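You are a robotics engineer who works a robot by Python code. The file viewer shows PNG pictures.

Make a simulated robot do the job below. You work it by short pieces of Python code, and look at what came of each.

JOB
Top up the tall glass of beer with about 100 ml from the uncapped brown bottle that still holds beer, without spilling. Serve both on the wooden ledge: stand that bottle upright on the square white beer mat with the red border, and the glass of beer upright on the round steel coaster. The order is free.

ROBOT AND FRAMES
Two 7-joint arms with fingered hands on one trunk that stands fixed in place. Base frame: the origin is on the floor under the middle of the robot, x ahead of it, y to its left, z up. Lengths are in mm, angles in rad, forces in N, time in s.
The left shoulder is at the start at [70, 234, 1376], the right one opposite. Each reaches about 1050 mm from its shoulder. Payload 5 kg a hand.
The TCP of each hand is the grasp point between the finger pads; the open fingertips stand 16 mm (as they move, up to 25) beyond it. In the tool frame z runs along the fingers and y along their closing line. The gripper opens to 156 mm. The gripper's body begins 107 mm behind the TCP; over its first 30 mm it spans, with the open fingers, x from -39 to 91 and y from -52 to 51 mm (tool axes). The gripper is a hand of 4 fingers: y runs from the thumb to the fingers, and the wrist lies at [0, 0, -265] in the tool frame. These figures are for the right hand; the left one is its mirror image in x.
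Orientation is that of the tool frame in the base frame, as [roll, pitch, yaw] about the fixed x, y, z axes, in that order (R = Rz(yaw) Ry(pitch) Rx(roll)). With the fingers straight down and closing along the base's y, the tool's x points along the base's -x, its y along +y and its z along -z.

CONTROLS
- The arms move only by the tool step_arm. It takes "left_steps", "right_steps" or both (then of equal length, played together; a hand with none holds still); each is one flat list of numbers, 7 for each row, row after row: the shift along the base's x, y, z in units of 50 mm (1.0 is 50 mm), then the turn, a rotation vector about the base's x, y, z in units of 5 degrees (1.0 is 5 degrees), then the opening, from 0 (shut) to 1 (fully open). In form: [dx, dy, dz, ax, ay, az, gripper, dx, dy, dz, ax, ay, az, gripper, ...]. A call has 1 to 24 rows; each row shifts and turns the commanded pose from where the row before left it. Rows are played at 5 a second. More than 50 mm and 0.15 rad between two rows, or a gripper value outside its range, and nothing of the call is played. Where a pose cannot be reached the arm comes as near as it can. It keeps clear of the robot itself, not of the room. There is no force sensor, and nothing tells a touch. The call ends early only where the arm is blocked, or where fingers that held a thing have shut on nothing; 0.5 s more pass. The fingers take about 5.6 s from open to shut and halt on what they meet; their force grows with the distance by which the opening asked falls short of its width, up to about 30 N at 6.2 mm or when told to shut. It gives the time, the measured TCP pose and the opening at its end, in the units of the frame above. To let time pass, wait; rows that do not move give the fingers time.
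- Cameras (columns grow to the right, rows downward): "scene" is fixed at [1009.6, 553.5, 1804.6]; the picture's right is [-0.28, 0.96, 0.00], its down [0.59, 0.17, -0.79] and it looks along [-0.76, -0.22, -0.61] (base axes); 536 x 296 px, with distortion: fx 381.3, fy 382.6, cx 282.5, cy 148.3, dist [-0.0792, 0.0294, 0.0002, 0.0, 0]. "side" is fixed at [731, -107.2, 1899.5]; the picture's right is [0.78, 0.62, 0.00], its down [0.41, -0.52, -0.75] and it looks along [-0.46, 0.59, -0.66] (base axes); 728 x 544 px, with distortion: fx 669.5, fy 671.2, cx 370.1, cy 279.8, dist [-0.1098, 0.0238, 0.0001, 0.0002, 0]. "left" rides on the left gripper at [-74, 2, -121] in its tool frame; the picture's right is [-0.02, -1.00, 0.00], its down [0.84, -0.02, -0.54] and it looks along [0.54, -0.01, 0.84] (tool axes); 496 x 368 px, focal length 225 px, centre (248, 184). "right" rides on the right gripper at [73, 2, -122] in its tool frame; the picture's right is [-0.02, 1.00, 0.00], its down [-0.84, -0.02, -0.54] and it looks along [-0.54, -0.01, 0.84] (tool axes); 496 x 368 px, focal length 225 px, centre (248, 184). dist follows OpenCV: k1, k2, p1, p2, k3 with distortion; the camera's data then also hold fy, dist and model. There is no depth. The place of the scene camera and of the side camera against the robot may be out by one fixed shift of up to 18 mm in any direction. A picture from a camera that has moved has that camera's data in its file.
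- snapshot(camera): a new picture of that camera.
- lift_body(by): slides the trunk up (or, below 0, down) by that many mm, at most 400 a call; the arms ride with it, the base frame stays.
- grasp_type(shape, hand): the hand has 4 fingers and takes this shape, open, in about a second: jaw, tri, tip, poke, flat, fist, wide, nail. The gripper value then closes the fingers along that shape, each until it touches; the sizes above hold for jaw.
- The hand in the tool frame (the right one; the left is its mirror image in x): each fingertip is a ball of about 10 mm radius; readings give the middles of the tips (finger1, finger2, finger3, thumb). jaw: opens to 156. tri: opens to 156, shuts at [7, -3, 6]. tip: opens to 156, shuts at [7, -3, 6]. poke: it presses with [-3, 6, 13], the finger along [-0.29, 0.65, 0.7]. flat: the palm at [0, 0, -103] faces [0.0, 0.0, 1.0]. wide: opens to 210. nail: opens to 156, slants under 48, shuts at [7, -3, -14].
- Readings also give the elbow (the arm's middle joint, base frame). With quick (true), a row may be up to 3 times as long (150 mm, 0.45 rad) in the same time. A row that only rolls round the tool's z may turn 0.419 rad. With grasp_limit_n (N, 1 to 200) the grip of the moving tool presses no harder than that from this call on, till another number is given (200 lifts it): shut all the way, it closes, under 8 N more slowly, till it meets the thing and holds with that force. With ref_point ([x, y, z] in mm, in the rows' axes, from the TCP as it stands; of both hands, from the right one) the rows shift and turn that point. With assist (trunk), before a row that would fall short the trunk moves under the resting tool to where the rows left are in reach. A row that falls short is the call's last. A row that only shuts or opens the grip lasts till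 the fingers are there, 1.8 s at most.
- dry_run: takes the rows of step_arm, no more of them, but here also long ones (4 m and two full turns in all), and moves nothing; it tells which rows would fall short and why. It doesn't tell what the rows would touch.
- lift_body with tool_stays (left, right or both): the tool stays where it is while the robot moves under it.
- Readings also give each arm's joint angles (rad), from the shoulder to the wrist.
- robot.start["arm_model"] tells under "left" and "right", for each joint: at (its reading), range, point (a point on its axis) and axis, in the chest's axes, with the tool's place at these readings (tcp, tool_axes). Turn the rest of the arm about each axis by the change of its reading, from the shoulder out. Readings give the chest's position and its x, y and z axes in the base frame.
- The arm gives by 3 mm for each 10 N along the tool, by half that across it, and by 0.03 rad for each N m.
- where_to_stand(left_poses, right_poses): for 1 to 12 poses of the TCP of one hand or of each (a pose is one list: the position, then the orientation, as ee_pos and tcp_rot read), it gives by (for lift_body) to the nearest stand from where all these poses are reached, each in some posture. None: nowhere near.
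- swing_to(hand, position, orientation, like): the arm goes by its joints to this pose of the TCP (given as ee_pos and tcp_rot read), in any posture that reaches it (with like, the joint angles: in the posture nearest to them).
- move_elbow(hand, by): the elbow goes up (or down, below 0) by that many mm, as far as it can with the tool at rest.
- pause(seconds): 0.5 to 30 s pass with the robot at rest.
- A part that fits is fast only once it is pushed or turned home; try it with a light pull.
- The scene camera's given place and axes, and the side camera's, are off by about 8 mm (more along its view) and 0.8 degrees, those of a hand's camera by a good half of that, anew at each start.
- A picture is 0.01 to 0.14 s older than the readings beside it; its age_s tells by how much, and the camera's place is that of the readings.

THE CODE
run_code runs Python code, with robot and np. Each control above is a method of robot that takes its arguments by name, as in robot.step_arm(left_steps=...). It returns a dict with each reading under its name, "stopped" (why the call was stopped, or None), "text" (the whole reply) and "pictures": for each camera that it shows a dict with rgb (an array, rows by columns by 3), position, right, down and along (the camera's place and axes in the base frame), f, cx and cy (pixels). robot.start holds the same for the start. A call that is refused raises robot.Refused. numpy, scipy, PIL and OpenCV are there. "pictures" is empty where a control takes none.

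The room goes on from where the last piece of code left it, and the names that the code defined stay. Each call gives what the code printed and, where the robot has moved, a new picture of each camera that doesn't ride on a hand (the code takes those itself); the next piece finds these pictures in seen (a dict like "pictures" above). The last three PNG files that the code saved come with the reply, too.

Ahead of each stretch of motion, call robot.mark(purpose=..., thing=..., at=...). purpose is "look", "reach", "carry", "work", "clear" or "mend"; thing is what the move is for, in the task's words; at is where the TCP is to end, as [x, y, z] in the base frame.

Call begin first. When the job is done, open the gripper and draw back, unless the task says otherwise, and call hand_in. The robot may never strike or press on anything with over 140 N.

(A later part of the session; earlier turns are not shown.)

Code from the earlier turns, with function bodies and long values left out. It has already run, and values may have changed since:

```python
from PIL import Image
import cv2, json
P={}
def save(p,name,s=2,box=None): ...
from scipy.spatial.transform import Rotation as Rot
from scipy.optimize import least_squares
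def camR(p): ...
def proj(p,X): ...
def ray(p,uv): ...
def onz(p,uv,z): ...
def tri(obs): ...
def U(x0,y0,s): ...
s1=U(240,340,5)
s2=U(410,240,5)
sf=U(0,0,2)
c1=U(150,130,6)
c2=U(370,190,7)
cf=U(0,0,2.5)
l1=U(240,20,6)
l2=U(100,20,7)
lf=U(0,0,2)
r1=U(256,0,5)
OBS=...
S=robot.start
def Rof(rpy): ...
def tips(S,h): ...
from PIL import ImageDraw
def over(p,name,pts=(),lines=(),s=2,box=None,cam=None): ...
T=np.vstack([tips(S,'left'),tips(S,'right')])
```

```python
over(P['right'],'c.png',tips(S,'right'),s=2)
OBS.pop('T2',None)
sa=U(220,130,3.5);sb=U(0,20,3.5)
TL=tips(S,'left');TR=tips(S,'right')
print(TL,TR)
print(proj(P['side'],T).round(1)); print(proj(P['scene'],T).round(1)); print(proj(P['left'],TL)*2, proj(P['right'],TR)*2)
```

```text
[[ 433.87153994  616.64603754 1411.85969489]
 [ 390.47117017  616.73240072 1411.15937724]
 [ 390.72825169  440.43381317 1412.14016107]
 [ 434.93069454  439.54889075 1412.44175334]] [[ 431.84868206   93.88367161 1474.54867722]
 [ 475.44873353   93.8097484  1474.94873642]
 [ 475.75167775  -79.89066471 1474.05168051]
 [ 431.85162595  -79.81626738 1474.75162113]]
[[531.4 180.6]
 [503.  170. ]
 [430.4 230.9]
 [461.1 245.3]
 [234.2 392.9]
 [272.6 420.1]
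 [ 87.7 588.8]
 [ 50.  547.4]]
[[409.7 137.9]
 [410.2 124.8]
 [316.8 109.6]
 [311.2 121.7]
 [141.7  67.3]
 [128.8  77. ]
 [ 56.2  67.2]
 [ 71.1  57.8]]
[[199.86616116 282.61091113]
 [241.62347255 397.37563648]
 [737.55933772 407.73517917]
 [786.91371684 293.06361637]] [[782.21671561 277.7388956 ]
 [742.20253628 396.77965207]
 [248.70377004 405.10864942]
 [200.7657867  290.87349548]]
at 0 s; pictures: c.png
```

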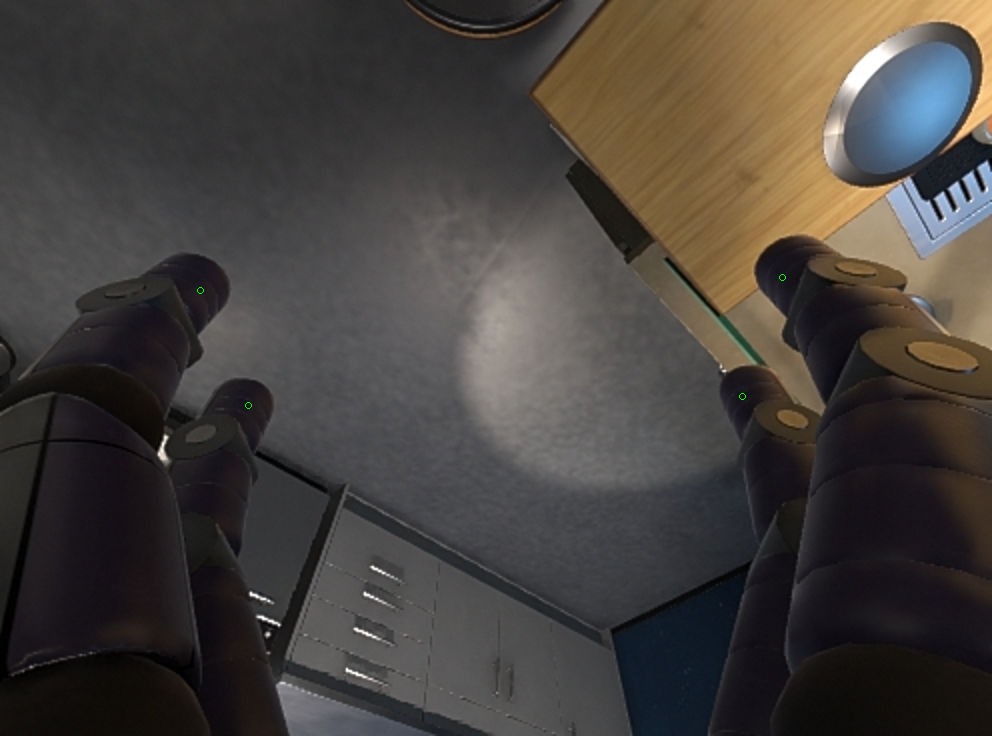

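```python
KN=[('side',TL[0],sa(1095,170)),('side',TL[1],sa(993,131)),('side',TL[2],sa(733,352)),('side',TL[3],sa(843,402)),
('side',TR[1],sa(168,1015)),
('scene',TL[0],sb(1416,398)),('scene',TL[3],sb(1069,344)),
('scene',TR[0],sb(478,159)),('scene',TR[1],sb(431,194)),('scene',TR[2],sb(175,161)),('scene',TR[3],sb(228,128)),
('left',TL[0],lf(215,259)),('left',TL[1],lf(256,378)),('left',TL[2],lf(742,387)),('left',TL[3],lf(788,269)),
('right',TR[0],lf(791,270)),('right',TR[1],lf(749,394)),('right',TR[2],lf(244,407)),('right',TR[3],lf(195,288))]
names=list(OBS);cams=['scene','side','left','right']
def corr(p,d):
    q=dict(p);R=camR(p)
    q['position']=p['position']+R.T@d[:3]
    R2=Rot.from_rotvec(d[3:]).as_matrix().T@R
    q['right'],q['down'],q['along']=R2
    return q
X0=np.array([tri([(P[c],uv) for c,uv in OBS[k].items()]) for k in names])
def res(x):
    D=x[:24].reshape(4,6);zl,zc=x[24:26];X=x[26:].reshape(-1,3)
    Q={c:corr(P[c],D[i]) for i,c in enumerate(cams)}
    r=[]
    for k,Xk in zip(names,X):
        w=0.4 if k in('rim','coast','knot3') else 1
        for c,uv in OBS[k].items(): r+=list(w*(proj(Q[c],Xk)[0]-uv)/0.5)
        if k in('L1','L2','knot','knot2','knot3'): r.append((Xk[2]-zl)/0.7)
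        if k in 'ABC': r.append((Xk[2]-zl-1.5)/0.5)
        if k in('T1','T1i','T4'): r.append((Xk[2]-zc)/0.7)
    for c,Xk,uv in KN: r+=list((proj(Q[c],Xk)[0]-uv)/(1.2 if c in('scene','side') else 2.5))
    for i in range(4):
        r+=list(D[i,:3]/(10 if i<2 else 4))+list(D[i,3:]/(0.012 if i<2 else 0.008))
    return np.array(r)
sol=least_squares(res,np.r_[np.zeros(24),1120,910,X0.ravel()],x_scale='jac')
D=sol.x[:24].reshape(4,6);print(D.round(4),sol.x[24:26],sol.cost)
DC={c:D[i] for i,c in enumerate(cams)}
Q={c:corr(P[c],DC[c]) for c in cams}
XS=dict(zip(names,sol.x[26:].reshape(-1,3)))
for k in names: print(k,XS[k].round(1),{c:(proj(Q[c],XS[k])[0]-uv).round(1).tolist() for c,uv in OBS[k].items()})
for c,Xk,uv in KN: print(c,(proj(Q[c],Xk)[0]-uv).round(1))
```

```text
[[ 1.23546e+01  2.89500e-01  1.66320e+00 -7.30000e-03 -3.60000e-03
   8.10000e-03]
 [ 4.44460e+00 -3.95780e+00  3.76830e+00 -7.00000e-03 -4.20000e-03
  -1.00000e-03]
 [-1.19470e+00  5.55940e+00 -2.94620e+00 -1.14000e-02 -8.10000e-03
  -6.60000e-03]
 [-9.59300e-01  7.71800e-01  3.69420e+00 -1.00000e-04  3.20000e-03
   3.20000e-03]] [1112.34790792  893.01876541] 25.207668671384397
A [ 179.8  342.9 1114. ] {'side': [-0.3, 0.1], 'left': [-0.3, -0.2], 'scene': [-0.1, 0.2]}
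B [ 266.1  374.8 1114. ] {'side': [-0.1, 0.2], 'left': [-0.5, -0.1], 'scene': [-0.2, -0.3]}
C [ 297.8  288.  1113.8] {'side': [0.1, -0.0], 'left': [-0.0, -0.1], 'scene': [-0.1, -0.3]}
L1 [ 398.    43.3 1112.1] {'scene': [-0.5, -0.2], 'right': [0.4, -0.1]}
L2 [ 629.3  276.9 1112.3] {'scene': [0.2, -0.1], 'right': [-0.2, 0.2]}
T1 [649.3 698.1 893. ] {'side': [0.0, 0.1], 'right': [0.1, -0.1]}
T1i [618.3 698.3 893.1] {'side': [0.1, 0.3], 'right': [0.2, -0.4]}
T4 [445.7 493.4 892.9] {'left': [0.5, -0.3], 'scene': [0.6, -0.3]}
mouth [ 332.   724.  1132.1] {'side': [-0.5, -0.3], 'scene': [0.1, 0.0], 'left': [-0.0, -0.5]}
rins [251.2 867.  887.5] {'scene': [0.2, -0.1], 'left': [0.2, -0.1]}
knot [  70.8  778.2 1112.4] {'side': [0.5, 0.5], 'scene': [0.1, 0.6], 'left': [0.2, 1.4]}
knot2 [-398.1  956.9 1112.3] {'side': [0.1, -0.2], 'scene': [-0.2, 0.0]}
knot3 [ 475.4  261.1 1112.3] {'side': [-0.4, -1.7], 'scene': [-0.8, 1.0], 'right': [-1.0, 0.7]}
rim [ 438.8  694.4 1155.7] {'side': [0.1, -0.4], 'scene': [-0.2, 0.5], 'left': [0.2, 0.1]}
coast [ 420.3  390.6 1122.4] {'side': [-0.1, -0.8], 'scene': [0.3, 0.0], 'left': [-0.3, 0.9], 'right': [-1.1, 1.2]}
side [-0.9 -0.1]
side [-0.3  0.3]
side [ 0.4 -1.3]
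side [-0.2 -0.9]
side [1.1 1.2]
scene [-0.1  0.2]
scene [0.3 0.2]
scene [-0.6  0. ]
scene [-0.3 -0.1]
scene [0.6 0.2]
scene [0.6 0.1]
left [0.1 0.3]
left [-0.9 -1.7]
left [-0.5  0.6]
left [1.6 1.9]
right [0.2 0.8]
right [0.1 0.1]
right [-0.1 -1.2]
right [-0.8 -0.6]
at 0 s; pictures: none, as the robot has not moved
```

```python
def circ(c,r,n=60):
    a=np.linspace(0,2*np.pi,n);return np.array(c)+r*np.stack([np.cos(a),np.sin(a),0*a],1)
def fitcirc(obs,x0,fix=None):
    def f(x):
        r=[]
        for p,uvs in obs:
            q=proj(p,circ(x[:3],x[3],720))
            for uv in uvs:
                X=onz(p,uv,x[2]);sg=np.sign(np.hypot(*(X[:2]-x[:2]))-x[3])
                i=np.argmin(np.hypot(*(q[:-1]-uv).T));t=q[i+1]-q[i];t/=np.linalg.norm(t)
                e=np.array(uv)-q[i];r.append(sg*abs(e[0]*t[1]-e[1]*t[0]))
        if fix: r+=[(x[i]-v)*5 for i,v in fix.items()]
        return r
    s=least_squares(f,x0,diff_step=1e-4);return s.x,np.std(s.fun)
rim=fitcirc([(Q['side'],[s2(*a) for a in [(492,250),(600,177),(734,265),(622,338),(530,193),(700,210),(700,322),(520,294)]]),
 (Q['scene'],[c2(*a) for a in [(206,320),(310,240),(474,360),(370,441),(240,262),(420,277)]]),
 (Q['left'],[l2(*a) for a in [(122,275),(275,128),(484,380),(350,528),(200,455),(430,235)]])],[439,694,1156,40]);print('rim',rim)
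foam=fitcirc([(Q['side'],[s2(*a) for a in [(474,365),(580,284),(704,375),(600,449),(520,425)]]),
 (Q['scene'],[c2(*a) for a in [(182,425),(280,345),(433,470),(335,553),(230,510)]]),
 (Q['left'],[l2(*a) for a in [(226,265),(290,420),(420,481),(548,345)]])],[439,694,1110,38]);print('foam',foam)
base=fitcirc([(Q['side'],[s2(*a) for a in [(406,735),(440,795),(515,823),(590,800),(616,750)]]),
 (Q['left'],[l2(*a) for a in [(560,120),(650,165),(693,265),(665,350),(600,381)]])],[439,694,900,36]);print('base',base)
cin=fitcirc([(Q['side'],[s1(*a) for a in [(686,385),(880,543),(1064,390),(740,500),(1010,495),(730,285),(1010,280)]]),
 (Q['scene'],[c1(*a) for a in [(664,510),(800,612),(935,510),(800,408),(700,580),(900,578)]]),
 (Q['left'],[l1(*a) for a in [(355,400),(580,160),(732,310),(500,561),(420,235),(390,510),(680,465)]]),
 (Q['right'],[r1(*a) for a in [(831,340),(1070,104),(1150,200),(920,435),(920,175),(1070,355)]])],[420,390,1122,55]);print('cin',cin)
cout=fitcirc([(Q['side'],[s1(*a) for a in [(638,400),(860,216),(1106,410),(885,604),(700,530),(1040,535),(710,270),(1020,268)]]),
 (Q['scene'],[c1(*a) for a in [(630,525),(800,395),(970,522),(795,655),(680,432),(925,435)]]),
 (Q['left'],[l1(*a) for a in [(305,400),(595,96),(772,295),(495,599),(400,180),(350,535),(700,495)]]),
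 (Q['right'],[r1(*a) for a in [(778,355),(1070,55),(1175,180),(890,468),(900,125),(1090,362)]])],[420,390,1114,68]);print('cout',cout)
im=np.asarray(P['side']['rgb']).astype(float)[250:375,445:515]
im=255*np.clip(im/90,0,1)**0.6
Image.fromarray(im.astype(np.uint8)).resize((70*9,125*9),Image.BICUBIC).save('a.png')
im=np.asarray(P['left']['rgb']).astype(float)[75:145,130:200]
im=255*np.clip(im/110,0,1)**0.6
Image.fromarray(im.astype(np.uint8)).resize((70*12,70*12),Image.BICUBIC).save('b.png')
```

```text
rim (array([ 437.17287259,  695.36186201, 1154.73319462,   39.22894221]), np.float64(0.6183519436511803))
foam (array([ 437.16906616,  695.40002462, 1103.38882515,   39.37814112]), np.float64(0.2967453794282168))
base (array([435.81555254, 700.96096481, 899.22425212,  41.18648995]), np.float64(0.651998353791571))
cin (array([ 419.71552485,  390.38815987, 1121.45965217,   53.32028533]), np.float64(0.6256327437622947))
cout (array([ 419.46305599,  389.88270864, 1114.2342096 ,   66.84657391]), np.float64(0.5678927823900465))
at 0 s; pictures: a.png, b.png
```

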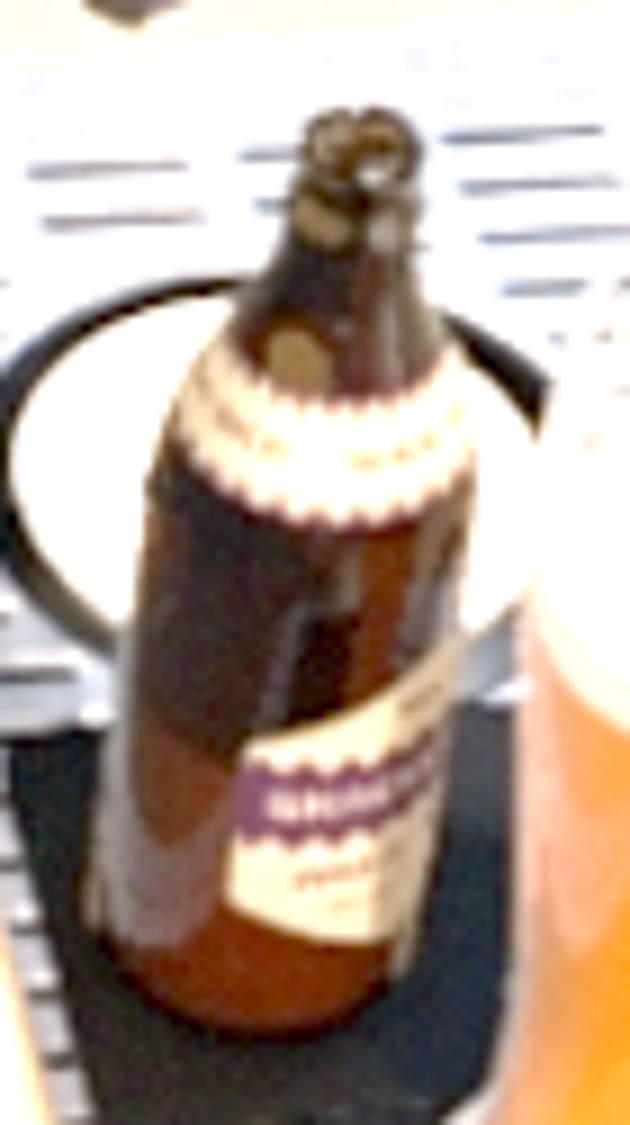

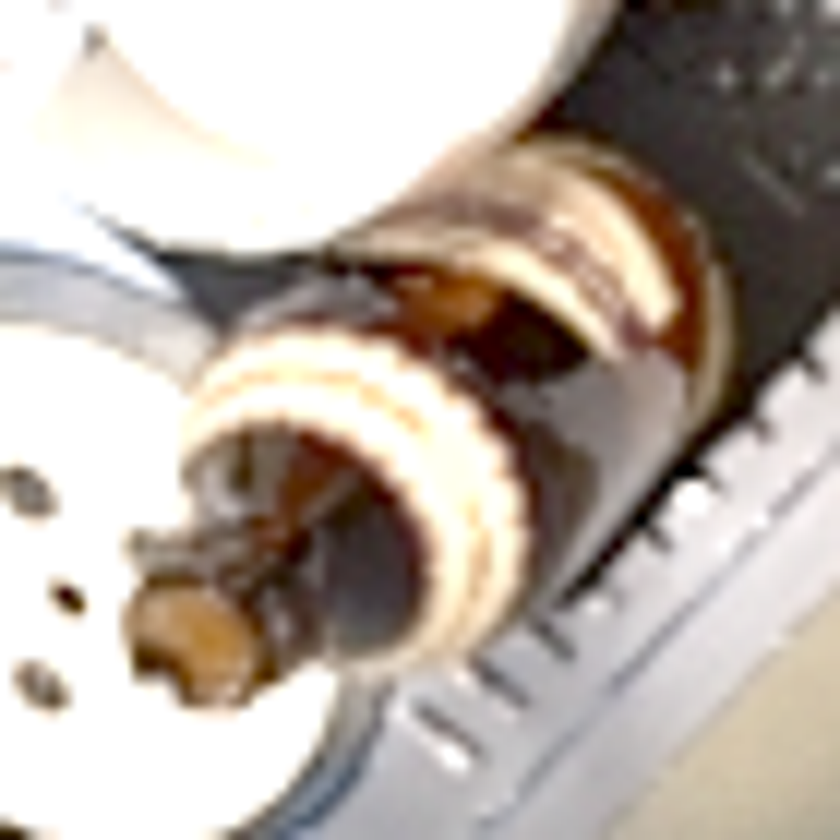

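```python
B0=np.array([331.5,725.,897.]);G0=np.array([437.2,695.4,897.])
bprof=[(0,32),(6,35.5),(80,35.5),(145,35.5),(165,31),(185,23),(205,15.5),(216,14),(234,13)]
gprof=[(0,37),(10,37),(20,31),(60,28),(100,31),(140,37),(180,41),(206,41),(235,41),(258,39.5)]
def L(c,pr): return [circ(c+[0,0,h],r) for h,r in pr]
over(P['side'],'a.png',lines=L(B0,bprof)+L(G0,gprof),s=7,box=(440,250,570,415),cam=Q['side'])
over(P['left'],'b.png',lines=L(B0,bprof)+L(G0,gprof),s=9,box=(105,25,215,145),cam=Q['left'])
over(P['scene'],'c.png',lines=L(B0,bprof)+L(G0,gprof),s=9,box=(370,200,460,296),cam=Q['scene'])
```

```text
at 0 s; pictures: a.png, b.png, c.png
```

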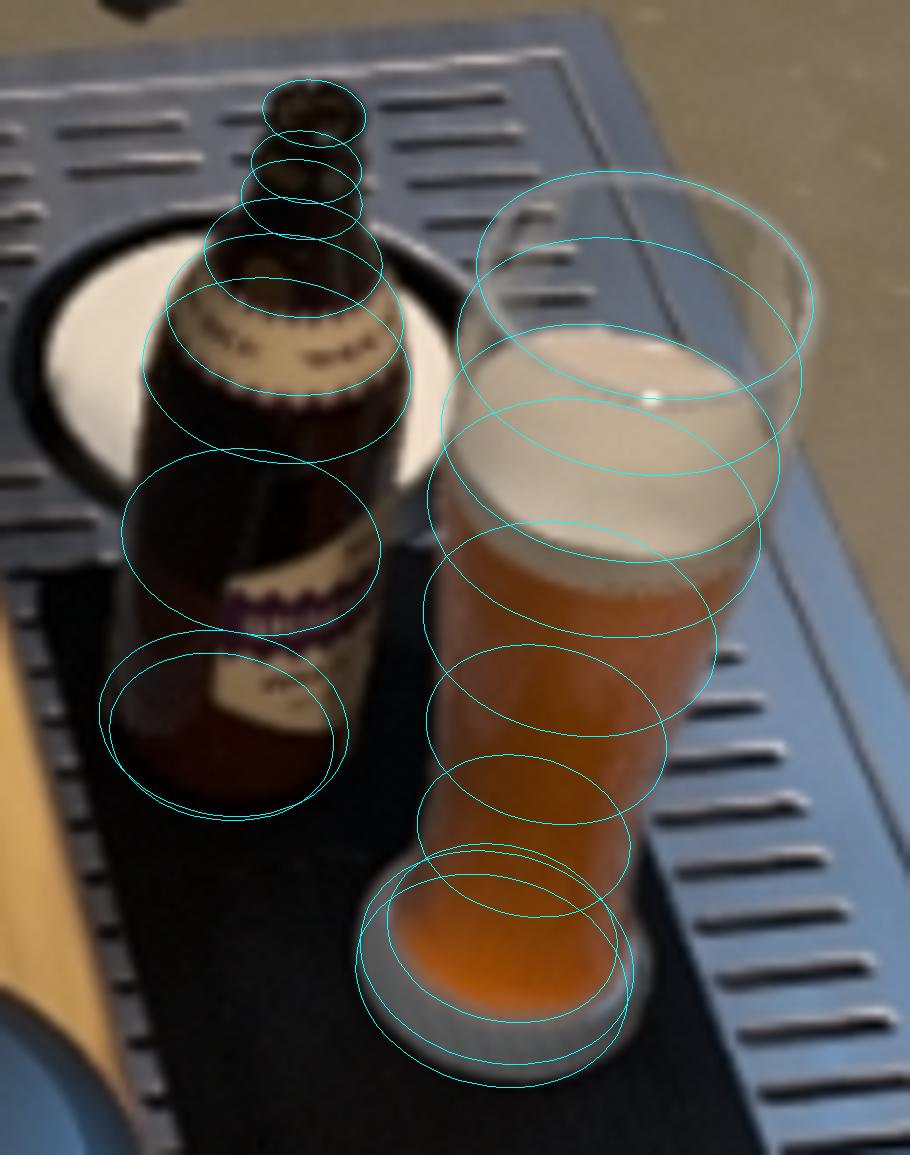

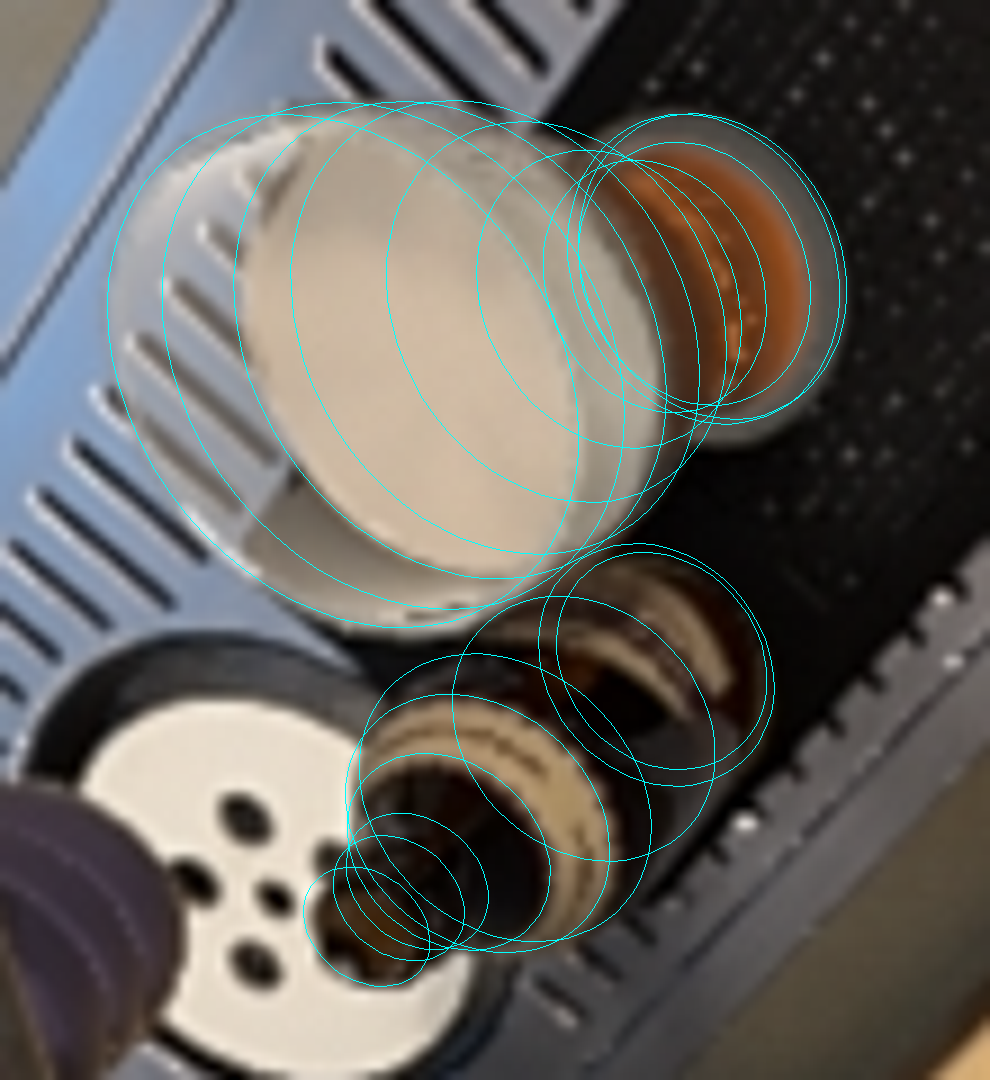

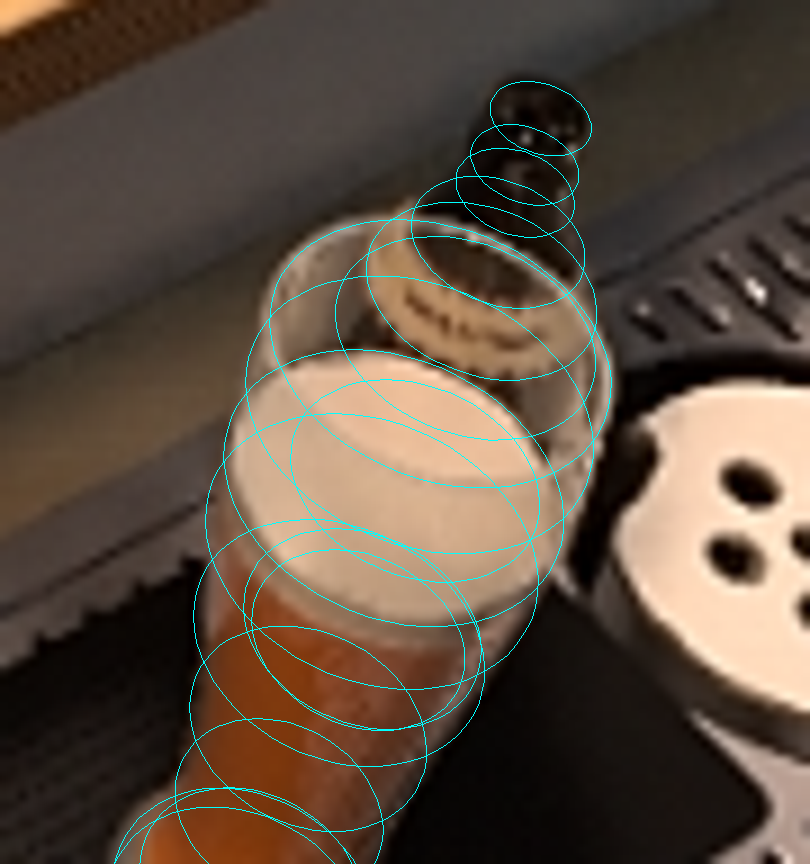

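```python
AM=robot.start['arm_model']['left']
q0=np.array(AM['at']);PT=np.array(AM['point']);AX=np.array(AM['axis']);AX/=np.linalg.norm(AX,axis=1)[:,None];RG=np.array(AM['range'])
def fk(q,zc=1376.4):
    R=np.eye(3);t=np.zeros(3);pts=[]
    for i in range(7):
        pts.append(R@PT[i]+t)
        Ri=Rot.from_rotvec(AX[i]*(q[i]-q0[i])).as_matrix()
        t=t+R@(PT[i]-Ri@PT[i]);R=R@Ri
    o=np.array([0,0,zc])
    return R@np.array(AM['tcp'])+t+o,R@np.array(AM['tool_axes']).T,np.array(pts)+o
def Rg(psi,a):
    p,a=np.radians([psi,a]);z=np.array([np.cos(a)*np.cos(p),np.cos(a)*np.sin(p),-np.sin(a)]);x=np.array([-np.sin(a)*np.cos(p),-np.sin(a)*np.sin(p),-np.cos(a)])
    return np.stack([x,np.cross(z,x),z],1)
def rv(R): return Rot.from_matrix(R).as_rotvec()
def rpy(R): return Rot.from_matrix(R).as_euler('xyz')
def ik(p,R,q,zc=1376.4):
    def f(x):
        pp,RR,_=fk(x,zc);return np.r_[pp-p,300*rv(RR@R.T),3*(x-q)]
    s=least_squares(f,np.clip(q,RG[:,0]+1e-3,RG[:,1]-1e-3),bounds=(RG[:,0],RG[:,1]))
    return s.x,np.linalg.norm(s.fun[:6])
def rows_of(p,R,poses):
    out=[]
    for p2,R2,g in poses:
        out+=list((np.array(p2)-p)/50)+list(np.degrees(rv(R2@R.T))/5)+[g];p,R=np.array(p2,float),R2
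    return [float(v) for v in out]
nL=np.array([0.703,0.711,0]);tL=np.array([-0.711,0.703,0])
# check ledge far edge
for uv in [sf(718,75),sf(842,525),sf(985,1080)]: X=onz(Q['side'],uv,1112.3);print(X.round(),X@nL)
p=np.array(S['left_ee_pos']);R=Rof(S['left_tcp_rot'])
Rb=Rg(-42,28);pb=np.array([332,725,1010.])
r=robot.dry_run(left_steps=rows_of(p,R,[(np.array([285,765,1230.]),Rg(-35,40),.75),(pb-70*Rb[:,2]+[0,0,20],Rb,.75),(pb,Rb,.75)]))
print(r)
print(robot.where_to_stand(left_poses=[list(pb)+list(rpy(Rb)),list(pb-70*Rb[:,2]+[0,0,20])+list(rpy(Rb))]))
for q4 in [0.035,0.2,0.4,0.6,0.8,1,2.5]:
    q=q0.copy();q[3]=q4;pts=fk(q)[2];print(q4,np.linalg.norm(pts[5]-pts[1]))
```

```text
[-528. 1425. 1112.] 642.2300779786968
[ 225.  681. 1112.] 642.8487013410498
[ 604.  302. 1112.] 639.4594854745413
{'stopped': None, 'text': 'left hand would fall short: row 2, 3 (row 2: joint 6, 7 at its end (1 is at the shoulder); short by 156.0 mm and 0.209 rad; another posture of the arm reaches the last pose; with assist the robot looks for a place from which the rows are in reach)\nleft fingertips at the last pose, as now bent (base frame): [[403.0, 779.0, 1026.0], [388.0, 793.0, 988.0], [270.0, 662.0, 987.0], [285.0, 648.0, 1026.0]]', 'left hand would fall short': 'row 2, 3 (row 2: joint 6, 7 at its end (1 is at the shoulder); short by 156.0 mm and 0.209 rad; another posture of the arm reaches the last pose; with assist the robot looks for a place from which the rows are in reach)', 'left fingertips at the last pose, as now bent (base frame)': [[403.0, 779.0, 1026.0], [388.0, 793.0, 988.0], [270.0, 662.0, 987.0], [285.0, 648.0, 1026.0]], 'pictures': {}}
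{'stopped': None, 'text': 'by: -200.0', 'by': -200.0, 'pictures': {}}
0.035 777.0387793959175
0.2 774.0991292720914
0.4 763.5495268777944
0.6 745.449105132296
0.8 719.9846043481394
1 687.4197837329275
2.5 264.0907501565317
at 0 s; pictures: scene, side
```

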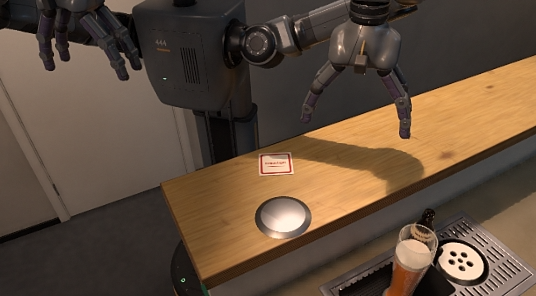

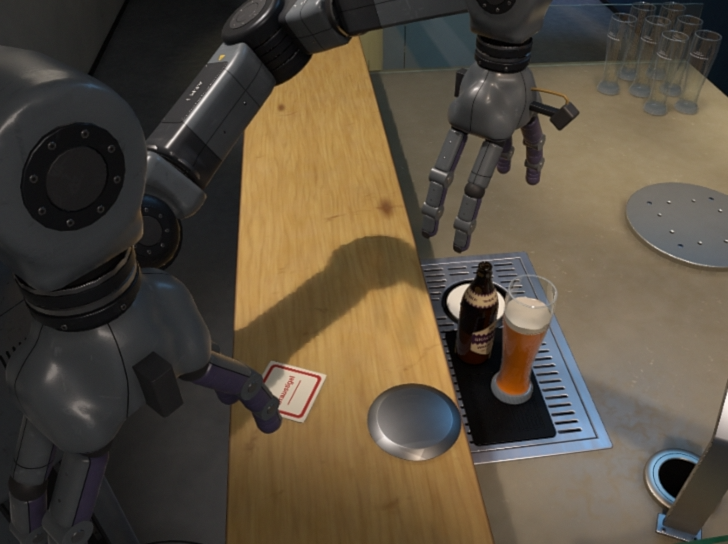

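```python
rng=np.random.default_rng(0)
def swivel(pts):
    s,e,w=pts[1],pts[3],pts[5];u=(w-s)/np.linalg.norm(w-s);up=np.array([0,0,1.])-u[2]*u;up/=np.linalg.norm(up);lf_=np.cross(up,u)
    d=e-s;return np.degrees(np.arctan2(d@lf_,d@up))
def ledge_d(X):
    X=np.atleast_2d(X);n=X@nL;dn=np.maximum(np.maximum(n-642,310-n),0);dz=np.maximum(X[:,2]-1112.3,0);return np.hypot(dn,dz)
def seg(a,b,n=20): return a+np.linspace(0,1,n)[:,None]*(b-a)
def iks(p,R,sw,q,zc):
    def f(x):
        pp,RR,pts=fk(x,zc);return np.r_[pp-p,300*rv(RR@R.T),((swivel(pts)-sw+180)%360-180)*1.0]
    s=least_squares(f,q,max_nfev=60);return (s.x+np.pi)%(2*np.pi)-np.pi,np.linalg.norm(s.fun)
print(swivel(fk(q0)[2]))
def table(p,R,zc=1376.4,sws=(0,30,60,90,120)):
    q=q0.copy()
    for sw in sws:
        q,e=iks(p,R,sw,q0,zc);pp,RR,pts=fk(q,zc)
        print('  sw',sw,q.round(2),'err %.1f'%e,'OK' if ((q>RG[:,0])&(q<RG[:,1])).all() else '--','fore %.0f hand %.0f'%(ledge_d(seg(pts[3],pts[5])).min(),ledge_d(seg(pts[5],pp)).min()),pts[3].round(),pts[5].round())
for psi,a in [(-42,28),(-25,35),(0,45),(110,35),(130,28)]:
    print(psi,a);table(pb,Rg(psi,a))
```

```text
85.74930565384473
-42 28
  sw 0 [-0.48  1.88 -1.19  1.25  0.88  1.54  1.98] err 0.0 OK fore 89 hand 98 [ 117.  577. 1440.] [ 158.  881. 1134.]
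  sw 30 [ 0.64  1.82 -1.9   1.19  0.45  1.4   2.19] err 0.0 OK fore 82 hand 98 [  27.  582. 1416.] [ 158.  881. 1134.]
  sw 60 [ 1.57  1.95 -2.39  1.1  -0.03  1.38  2.44] err 0.0 OK fore 69 hand 98 [ -38.  569. 1353.] [ 158.  881. 1134.]
  sw 90 [ 2.11  2.13 -2.41  1.01 -0.55  1.48  2.67] err 0.0 OK fore 52 hand 97 [ -63.  543. 1270.] [ 158.  881. 1134.]
  sw 120 [ 2.51  2.31 -2.23  0.95 -1.08  1.68  2.82] err 0.0 OK fore 35 hand 97 [ -42.  511. 1189.] [ 158.  881. 1134.]
-25 35
  sw 0 [-0.23  2.06 -1.4   1.62  1.04  1.22  1.97] err 0.0 OK fore 60 hand 52 [ 106.  558. 1509.] [ 136.  817. 1162.]
  sw 30 [ 0.61  2.04 -1.85  1.56  0.56  1.01  2.22] err 0.0 OK fore 60 hand 52 [ -12.  561. 1478.] [ 136.  817. 1162.]
  sw 60 [ 1.35  2.15 -2.17  1.46 -0.05  0.97  2.59] err 0.0 OK fore 60 hand 52 [ -99.  543. 1395.] [ 136.  817. 1162.]
  sw 90 [ 1.91  2.32 -2.21  1.36 -0.66  1.12  2.93] err 0.0 OK fore 57 hand 52 [-132.  508. 1285.] [ 136.  817. 1162.]
  sw 120 [ 2.37  2.5  -2.08  1.3  -1.2   1.39  3.12] err 0.0 -- fore 51 hand 52 [-104.  467. 1177.] [ 136.  817. 1162.]
0 45
  sw 0 [-0.18  2.29 -1.36  2.01  1.45  0.8   1.95] err 0.0 OK fore 85 hand 29 [ 114.  519. 1578.] [ 145.  725. 1197.]
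  sw 30 [ 0.52  2.24 -1.71  1.98  0.93  0.47  2.17] err 0.0 OK fore 85 hand 29 [ -31.  529. 1541.] [ 145.  725. 1197.]
  sw 60 [ 1.21  2.31 -2.04  1.81 -0.16  0.43  2.98] err 0.0 OK fore 85 hand 29 [-137.  512. 1440.] [ 145.  725. 1197.]
  sw 90 [ 1.79  2.48 -2.09  1.69 -1.04  0.72 -2.73] err 0.0 OK fore 85 hand 29 [-179.  473. 1305.] [ 145.  725. 1197.]
  sw 120 [ 2.28  2.67 -2.    1.66 -1.54  1.1  -2.6 ] err 0.0 -- fore 66 hand 29 [-149.  420. 1172.] [ 145.  725. 1197.]
110 35
  sw 0 [-0.79  2.59 -0.47  1.79 -1.6   0.88  1.04] err 0.0 -- fore 52 hand 38 [ 298.  429. 1561.] [ 406.  521. 1162.]
  sw 30 [-0.51  2.17 -0.37  1.8  -1.96  1.26  0.95] err 0.0 OK fore 52 hand 38 [ 188.  531. 1526.] [ 406.  521. 1162.]
  sw 60 [ 0.25  1.77 -0.8   1.84 -2.31  1.59  0.73] err 0.0 OK fore 52 hand 38 [  80.  582. 1428.] [ 406.  521. 1162.]
  sw 90 [ 2.22  1.93 -2.45  1.9  -2.73  1.82  0.4 ] err 0.0 OK fore 51 hand 38 [   3.  570. 1295.] [ 406.  521. 1162.]
  sw 120 [ 2.62  2.35 -2.55  1.97  3.09  1.89  0.  ] err 0.0 -- fore 48 hand 38 [ -23.  497. 1161.] [ 406.  521. 1162.]
130 28
  sw 0 [-0.98  2.58 -0.39  1.52 -1.25  1.13  0.96] err 0.0 -- fore 86 hand 88 [ 329.  430. 1513.] [ 482.  546. 1134.]
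  sw 30 [-0.85  2.17 -0.09  1.51 -1.71  1.49  0.99] err 0.0 OK fore 85 hand 88 [ 239.  525. 1481.] [ 482.  546. 1134.]
  sw 60 [-0.95  1.75  0.39  1.54 -2.17  1.83  0.87] err 0.0 OK fore 80 hand 88 [ 148.  577. 1395.] [ 482.  546. 1134.]
  sw 90 [-0.23  1.3   0.02  1.61 -2.7   2.08  0.58] err 0.0 -- fore 60 hand 88 [  80.  572. 1277.] [ 482.  546. 1134.]
  sw 120 [-0.21  0.87  0.33  1.71  2.97  2.16  0.18] err 0.0 -- fore 28 hand 88 [  54.  510. 1158.] [ 482.  546. 1134.]
at 0 s; pictures: none, as the robot has not moved
```

```python
FL=np.diag([-1.,-1,1])
def Rd(psi,a): return Rg(psi,a)@FL
def Rax(ax,deg): return Rot.from_rotvec(np.array(ax,float)/np.linalg.norm(ax)*np.radians(deg)).as_matrix()
def hz(psi): return np.array([np.cos(np.radians(psi)),np.sin(np.radians(psi)),0])
pb=np.array([332,725,1015.])
print('grasp');table(pb,Rd(-43,28),sws=(30,60,90))
MAT=(XS['A']+XS['C'])/2;print(MAT)
for psi in (-60,-75,-90):
    print('mat',psi);table(MAT+[0,0,114],Rd(psi,28),sws=(30,60,90,120))
for psi in (-30,0,20):
  for th in (45,90):
    Rt=Rax(hz(psi),th);u=Rt[:,2];mouth=np.array([437,695,1190.])
    print('pour',psi,th,(mouth-116*u).round());table(mouth-116*u,Rt@Rd(psi,28),sws=(30,60,90))
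for psi,a in ((-30,20),(-15,20)):
    print('glass',psi,a);table(np.array([437,695,1075.]),Rd(psi,a),sws=(30,60,90))
for psi,a in ((-45,20),(-65,20)):
    print('coaster',psi,a);table(np.array([420,390,1296.]),Rd(psi,a),sws=(30,60,90))
```

```text
grasp
  sw 30 [ 0.61  1.82 -1.88  1.18  0.44  1.42 -0.95] err 0.0 OK fore 87 hand 101 [  29.  582. 1417.] [ 161.  884. 1139.]
  sw 60 [ 1.56  1.94 -2.37  1.09 -0.04  1.4  -0.71] err 0.0 OK fore 74 hand 101 [ -36.  569. 1354.] [ 161.  884. 1139.]
  sw 90 [ 2.1   2.12 -2.41  1.   -0.55  1.5  -0.48] err 0.0 OK fore 57 hand 101 [ -60.  544. 1272.] [ 161.  884. 1139.]
[ 238.80959437  315.43953836 1113.89680766]
mat -60
  sw 30 [ 0.48  2.95 -1.68  2.61  0.11  1.25 -1.01] err 0.0 -- fore 240 hand 116 [ -91.  331. 1676.] [ 122.  518. 1352.]
  sw 60 [ 1.02  2.91 -1.77  2.54 -0.3   1.23 -0.54] err 0.0 -- fore 240 hand 116 [-218.  346. 1547.] [ 122.  518. 1352.]
  sw 90 [ 1.56  2.92 -1.84  2.48 -0.68  1.4  -0.11] err 0.0 -- fore 240 hand 116 [-266.  343. 1373.] [ 122.  518. 1352.]
  sw 120 [ 2.09  2.98 -1.87  2.44 -0.96  1.69  0.23] err 0.0 -- fore 169 hand 116 [-222.  321. 1198.] [ 122.  518. 1352.]
mat -75
  sw 30 [ 0.43  2.81 -1.5   2.49  0.06  1.34 -1.03] err 0.0 -- fore 240 hand 116 [ -62.  380. 1670.] [ 178.  541. 1352.]
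  sw 60 [ 0.98  2.69 -1.65  2.43 -0.32  1.34 -0.58] err 0.0 -- fore 240 hand 116 [-183.  415. 1543.] [ 178.  541. 1352.]
  sw 90 [ 1.56  2.67 -1.81  2.37 -0.66  1.51 -0.16] err 0.0 -- fore 240 hand 116 [-230.  420. 1371.] [ 178.  541. 1352.]
  sw 120 [-1.01  0.38  1.2   2.34 -0.92  1.8   0.18] err 0.0 OK fore 144 hand 116 [-190.  394. 1199.] [ 178.  541. 1352.]
mat -90
  sw 30 [ 0.35  2.69 -1.32  2.39 -0.01  1.43 -1.07] err 0.0 -- fore 240 hand 116 [ -25.  416. 1663.] [ 239.  549. 1352.]
  sw 60 [ 0.91  2.5  -1.51  2.33 -0.35  1.46 -0.63] err 0.0 OK fore 240 hand 116 [-137.  469. 1539.] [ 239.  549. 1352.]
  sw 90 [ 1.57  2.45 -1.79  2.28 -0.66  1.63 -0.23] err 0.0 OK fore 240 hand 116 [-181.  481. 1370.] [ 239.  549. 1352.]
  sw 120 [-0.94  0.58  1.1   2.25 -0.9   1.91  0.12] err 0.0 OK fore 119 hand 116 [-146.  450. 1201.] [ 239.  549. 1352.]
pour -30 45 [ 478.  766. 1108.]
  sw 30 [ 0.29  2.03 -1.41  1.63  1.11  0.93 -1.83] err 0.0 OK fore 126 hand 126 [  39.  563. 1499.] [ 232.  807. 1196.]
  sw 60 [ 1.18  2.02 -1.93  1.56  0.53  0.73 -1.54] err 0.0 OK fore 120 hand 126 [ -50.  563. 1414.] [ 232.  807. 1196.]
  sw 90 [ 1.91  2.16 -2.23  1.43 -0.22  0.74 -1.07] err 0.0 OK fore 104 hand 126 [ -87.  540. 1300.] [ 232.  807. 1196.]
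pour -30 90 [ 495.  795. 1190.]
  sw 30 [ 0.31  2.02 -1.38  1.65  1.43  1.11 -2.72] err 0.0 OK fore 121 hand 121 [  39.  564. 1496.] [ 231.  805. 1190.]
  sw 60 [ 1.2   2.03 -1.91  1.63  0.99  0.82 -2.58] err 0.0 OK fore 114 hand 121 [ -52.  563. 1412.] [ 231.  805. 1190.]
  sw 90 [ 1.91  2.17 -2.24  1.54  0.33  0.67 -2.21] err 0.0 OK fore 98 hand 121 [ -90.  538. 1298.] [ 231.  805. 1190.]
pour 0 45 [ 437.  777. 1108.]
  sw 30 [ 0.4   2.21 -1.38  2.06  2.06  0.65 -2.51] err 0.0 OK fore 84 hand 75 [   4.  534. 1548.] [ 203.  689. 1196.]
  sw 60 [ 1.73  2.38 -2.13  1.98  0.6  -0.   -1.74] err 30.9 OK fore 91 hand 83 [-161.  495. 1322.] [ 199.  703. 1204.]
  sw 90 [ 1.84  2.42 -2.21  1.94  0.15 -0.   -1.37] err 3.2 OK fore 85 hand 76 [-163.  486. 1293.] [ 203.  690. 1197.]
pour 0 90 [ 437.  811. 1190.]
  sw 30 [ 0.38  2.17 -1.5   1.75 -1.2  -0.99  0.21] err 0.0 OK fore 78 hand 78 [   9.  541. 1538.] [ 203.  687. 1190.]
  sw 60 [ 1.18  2.21 -1.85  1.74 -1.53 -0.63  0.1 ] err 0.0 OK fore 78 hand 78 [-104.  534. 1438.] [ 203.  687. 1190.]
  sw 90 [ 2.23  2.6  -2.22  1.96  0.41 -0.   -2.59] err 29.1 -- fore 75 hand 83 [-147.  436. 1185.] [ 196.  697. 1195.]
pour 20 45 [ 409.  772. 1108.]
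  sw 30 [ 0.29  2.24 -1.46  2.   -0.79 -0.78  0.63] err 0.0 OK fore 83 hand 61 [  18.  529. 1562.] [ 219.  610. 1196.]
  sw 60 [ 1.09  2.24 -1.91  2.   -0.77 -0.56  0.14] err 0.0 OK fore 83 hand 61 [-107.  528. 1456.] [ 219.  610. 1196.]
  sw 90 [ 1.78  2.44 -1.94  2.07 -2.84  0.43  1.82] err 0.0 OK fore 83 hand 61 [-172.  483. 1313.] [ 219.  610. 1196.]
pour 20 90 [ 397.  804. 1190.]
  sw 30 [ 0.29  2.23 -1.47  2.01 -0.68 -1.16 -0.14] err 0.0 OK fore 78 hand 78 [  20.  532. 1558.] [ 220.  607. 1190.]
  sw 60 [ 1.1   2.23 -1.92  1.99 -0.86 -0.91 -0.49] err 0.0 OK fore 78 hand 78 [-105.  530. 1453.] [ 220.  607. 1190.]
  sw 90 [ 1.77  2.42 -2.21  1.98 -0.95 -0.64 -0.87] err 0.0 OK fore 78 hand 78 [-169.  485. 1310.] [ 220.  607. 1190.]
glass -30 20
  sw 30 [ 0.32  1.95 -1.5   1.52  0.76  1.19 -0.96] err 0.0 OK fore 106 hand 110 [  41.  572. 1471.] [ 222.  819. 1166.]
  sw 60 [ 1.29  1.98 -2.08  1.44  0.24  1.07 -0.66] err 0.0 OK fore 96 hand 110 [ -44.  567. 1392.] [ 222.  819. 1166.]
  sw 90 [ 1.99  2.15 -2.32  1.33 -0.34  1.12 -0.32] err 0.0 OK fore 79 hand 110 [ -79.  540. 1286.] [ 222.  819. 1165.]
glass -15 20
  sw 30 [-2.72  1.07  1.56  1.79  1.03  0.95 -1.11] err 0.0 -- fore 64 hand 64 [  13.  558. 1503.] [ 197.  759. 1166.]
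  sw 60 [ 1.25  2.12 -2.06  1.72  0.44  0.75 -0.77] err 0.0 OK fore 64 hand 64 [ -87.  548. 1412.] [ 197.  759. 1166.]
  sw 90 [ 1.89  2.3  -2.26  1.59 -0.31  0.78 -0.27] err 0.0 OK fore 62 hand 64 [-129.  512. 1289.] [ 197.  759. 1165.]
coaster -45 20
  sw 30 [ 0.37  2.75 -1.24  2.44  0.73  1.1  -0.88] err 0.0 -- fore 274 hand 184 [ -35.  397. 1671.] [ 244.  566. 1387.]
  sw 60 [ 0.91  2.54 -1.43  2.37  0.2   0.89 -0.45] err 0.0 OK fore 274 hand 184 [-140.  459. 1547.] [ 244.  566. 1386.]
  sw 90 [ 1.54  2.43 -1.7   2.27 -0.42  0.94  0.1 ] err 0.0 OK fore 269 hand 184 [-176.  487. 1379.] [ 244.  566. 1386.]
coaster -65 20
  sw 30 [ 0.23  2.57 -1.1   2.18  0.53  1.35 -0.85] err 0.0 -- fore 275 hand 184 [  20.  447. 1653.] [ 315.  615. 1387.]
  sw 60 [ 0.77  2.32 -1.28  2.11  0.1   1.21 -0.46] err 0.0 OK fore 275 hand 184 [ -74.  513. 1537.] [ 315.  615. 1386.]
  sw 90 [-1.61  0.96  1.47  2.03 -0.37  1.26 -0.03] err 0.0 -- fore 268 hand 184 [-106.  540. 1380.] [ 315.  615. 1386.]
at 0 s; pictures: none, as the robot has not moved
```

```python
from scipy.interpolate import CubicSpline, PchipInterpolator
from scipy.spatial.transform import RotationSpline, Slerp
def path(W,vs=40,vr=0.13,ramp=2.0,n=None):
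    ps=np.array([w[0] for w in W],float);Rs=Rot.from_matrix([w[1] for w in W]);gs=[w[2] for w in W]
    d=[max(np.linalg.norm(ps[i+1]-ps[i])/vs,(Rs[i+1]*Rs[i].inv()).magnitude()/vr,1e-3) for i in range(len(W)-1)]
    t=np.r_[0,np.cumsum(d)];cp=PchipInterpolator(t,ps);cr=Slerp(t,Rs)
    tt=np.linspace(0,t[-1],600);pp=cp(tt);rr=cr(tt)
    ds=np.maximum(np.linalg.norm(np.diff(pp,axis=0),axis=1)/vs,(rr[1:]*rr[:-1].inv()).magnitude()/vr)+1e-9
    s=np.r_[0,np.cumsum(ds)]
    N=n or 1
    while True:
        k=np.arange(N)+0.5;v=np.minimum(1,np.minimum(k,N-k)/ramp)
        if n or v.sum()>=s[-1]: break
        N+=1
    ti=np.clip(np.interp(np.cumsum(v)/v.sum()*s[-1],s,tt),0,t[-1])
    return [(cp(x),cr(x).as_matrix(),float(np.interp(x,t,gs))) for x in ti]
CUR=[np.array(S['left_ee_pos']),Rof(S['left_tcp_rot']),1.0]
def dry(poses,start=None):
    r=robot.dry_run(left_steps=rows_of(CUR[0],CUR[1],poses));return r['text']
Rb=Rd(-45,28)
W1=[tuple(CUR),(np.array([290,745,1290.]),Slerp([0,1],Rot.from_matrix([CUR[1],Rb]))(0.8).as_matrix(),.75),(pb-125*Rb[:,2]+[0,0,60]+8*nL,Rb,.7)]
T1=path(W1,vr=0.145,vs=45,ramp=1.5);print(len(T1));print(dry(T1))
def pourpose(th,az,mouth,Rgrasp,L=116):
    Rt=Rax(hz(az+90),th);return np.array(mouth)-L*Rt[:,2],Rt@Rgrasp
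for az in (-88,-103):
    for th in (45,90):
        print(az,th);table(*pourpose(th,az,[437,705,1190.],Rb),sws=(45,75))
seq=T1[3::4]+[T1[-1],(pb,Rb,.7),(pb+[0,0,70],Rb,.7)]
seq+=[(*pourpose(45,-95,[410,740,1210.],Rb),.7),(*pourpose(92,-95,[437,710,1185.],Rb),.7),(*pourpose(45,-95,[420,730,1250.],Rb),.7),(np.array([330,700,1280.]),Rd(-55,28),.7),(MAT+[0,0,160],Rd(-92,28),.7),(MAT+[0,0,114],Rd(-92,28),.7),
 (MAT+[0,130,170],Rd(-92,28),.7),(np.array([340,770,1200.]),Rd(-38,18),.7),(np.array([437,695,1060.]),Rd(-38,18),.7),(np.array([437,695,1320.]),Rd(-38,18),.7),(np.array([420,390,1285.]),Rd(-60,18),.7)]
print(len(seq));print(dry(seq))
hh=np.arange(5,230,1.)+.5
rin=np.interp(hh,[0,6,140,160,180,200,212,230],[29,32,32,28,20,12,9.5,9])
def cap(th):
    t=np.radians(th);zl=230*np.cos(t)-9*np.sin(t)
    d=np.clip((zl-hh*np.cos(t))/np.sin(t)/rin,-1,1)
    return (rin**2*(np.arccos(-d)+d*np.sqrt(1-d*d))).sum()/1000
print((np.pi*rin**2).sum()/1000,[(t,round(cap(t))) for t in range(66,98,2)])
```

```text
19
every row is in reach
left fingertips at the last pose, as now bent (base frame): [[195.0, 749.0, 1111.0], [209.0, 735.0, 1150.0], [334.0, 859.0, 1150.0], [319.0, 873.0, 1111.0]]
-88 45
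  sw 45 [ 0.48  2.12 -1.38  1.5   0.03  0.72 -0.96] err 0.0 OK fore 241 hand 202 [   3.  549. 1518.] [ 274.  814. 1317.]
  sw 75 [ 1.27  2.04 -1.68  1.38 -0.7   0.88 -0.54] err 0.0 OK fore 228 hand 202 [ -56.  561. 1412.] [ 274.  814. 1317.]
-88 90
  sw 45 [ 0.53  2.36 -1.23  1.77 -1.15  0.16 -0.2 ] err 0.0 OK fore 253 hand 218 [ -35.  504. 1578.] [ 278.  691. 1361.]
  sw 75 [ 1.22  2.23 -1.42  1.75 -1.71  0.57 -0.05] err 0.0 OK fore 253 hand 218 [-106.  532. 1446.] [ 278.  691. 1361.]
-103 45
  sw 45 [ 0.53  2.06 -1.45  1.48  0.3   0.76 -1.28] err 0.0 OK fore 214 hand 201 [   5.  558. 1497.] [ 262.  829. 1283.]
  sw 75 [ 1.36  2.02 -1.82  1.36 -0.42  0.84 -0.85] err 0.0 OK fore 200 hand 201 [ -53.  564. 1395.] [ 262.  829. 1283.]
-103 90
  sw 45 [ 0.62  2.29 -1.33  1.97  1.69  0.19  3.13] err 0.0 -- fore 209 hand 202 [ -45.  518. 1551.] [ 242.  742. 1314.]
  sw 75 [ 1.29  2.23 -1.74  1.74 -0.34  0.19 -1.49] err 0.0 OK fore 209 hand 202 [-114.  531. 1423.] [ 242.  742. 1314.]
18
every row is in reach
left fingertips at the last pose, as now bent (base frame): [[344.0, 346.0, 1262.0], [351.0, 334.0, 1304.0], [503.0, 422.0, 1304.0], [496.0, 434.0, 1262.0]]
553.0362881603115 [(66, 541), (68, 535), (70, 527), (72, 517), (74, 504), (76, 487), (78, 462), (80, 427), (82, 381), (84, 331), (86, 277), (88, 224), (90, 171), (92, 121), (94, 76), (96, 40)]
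at 0 s; pictures: scene, side
```

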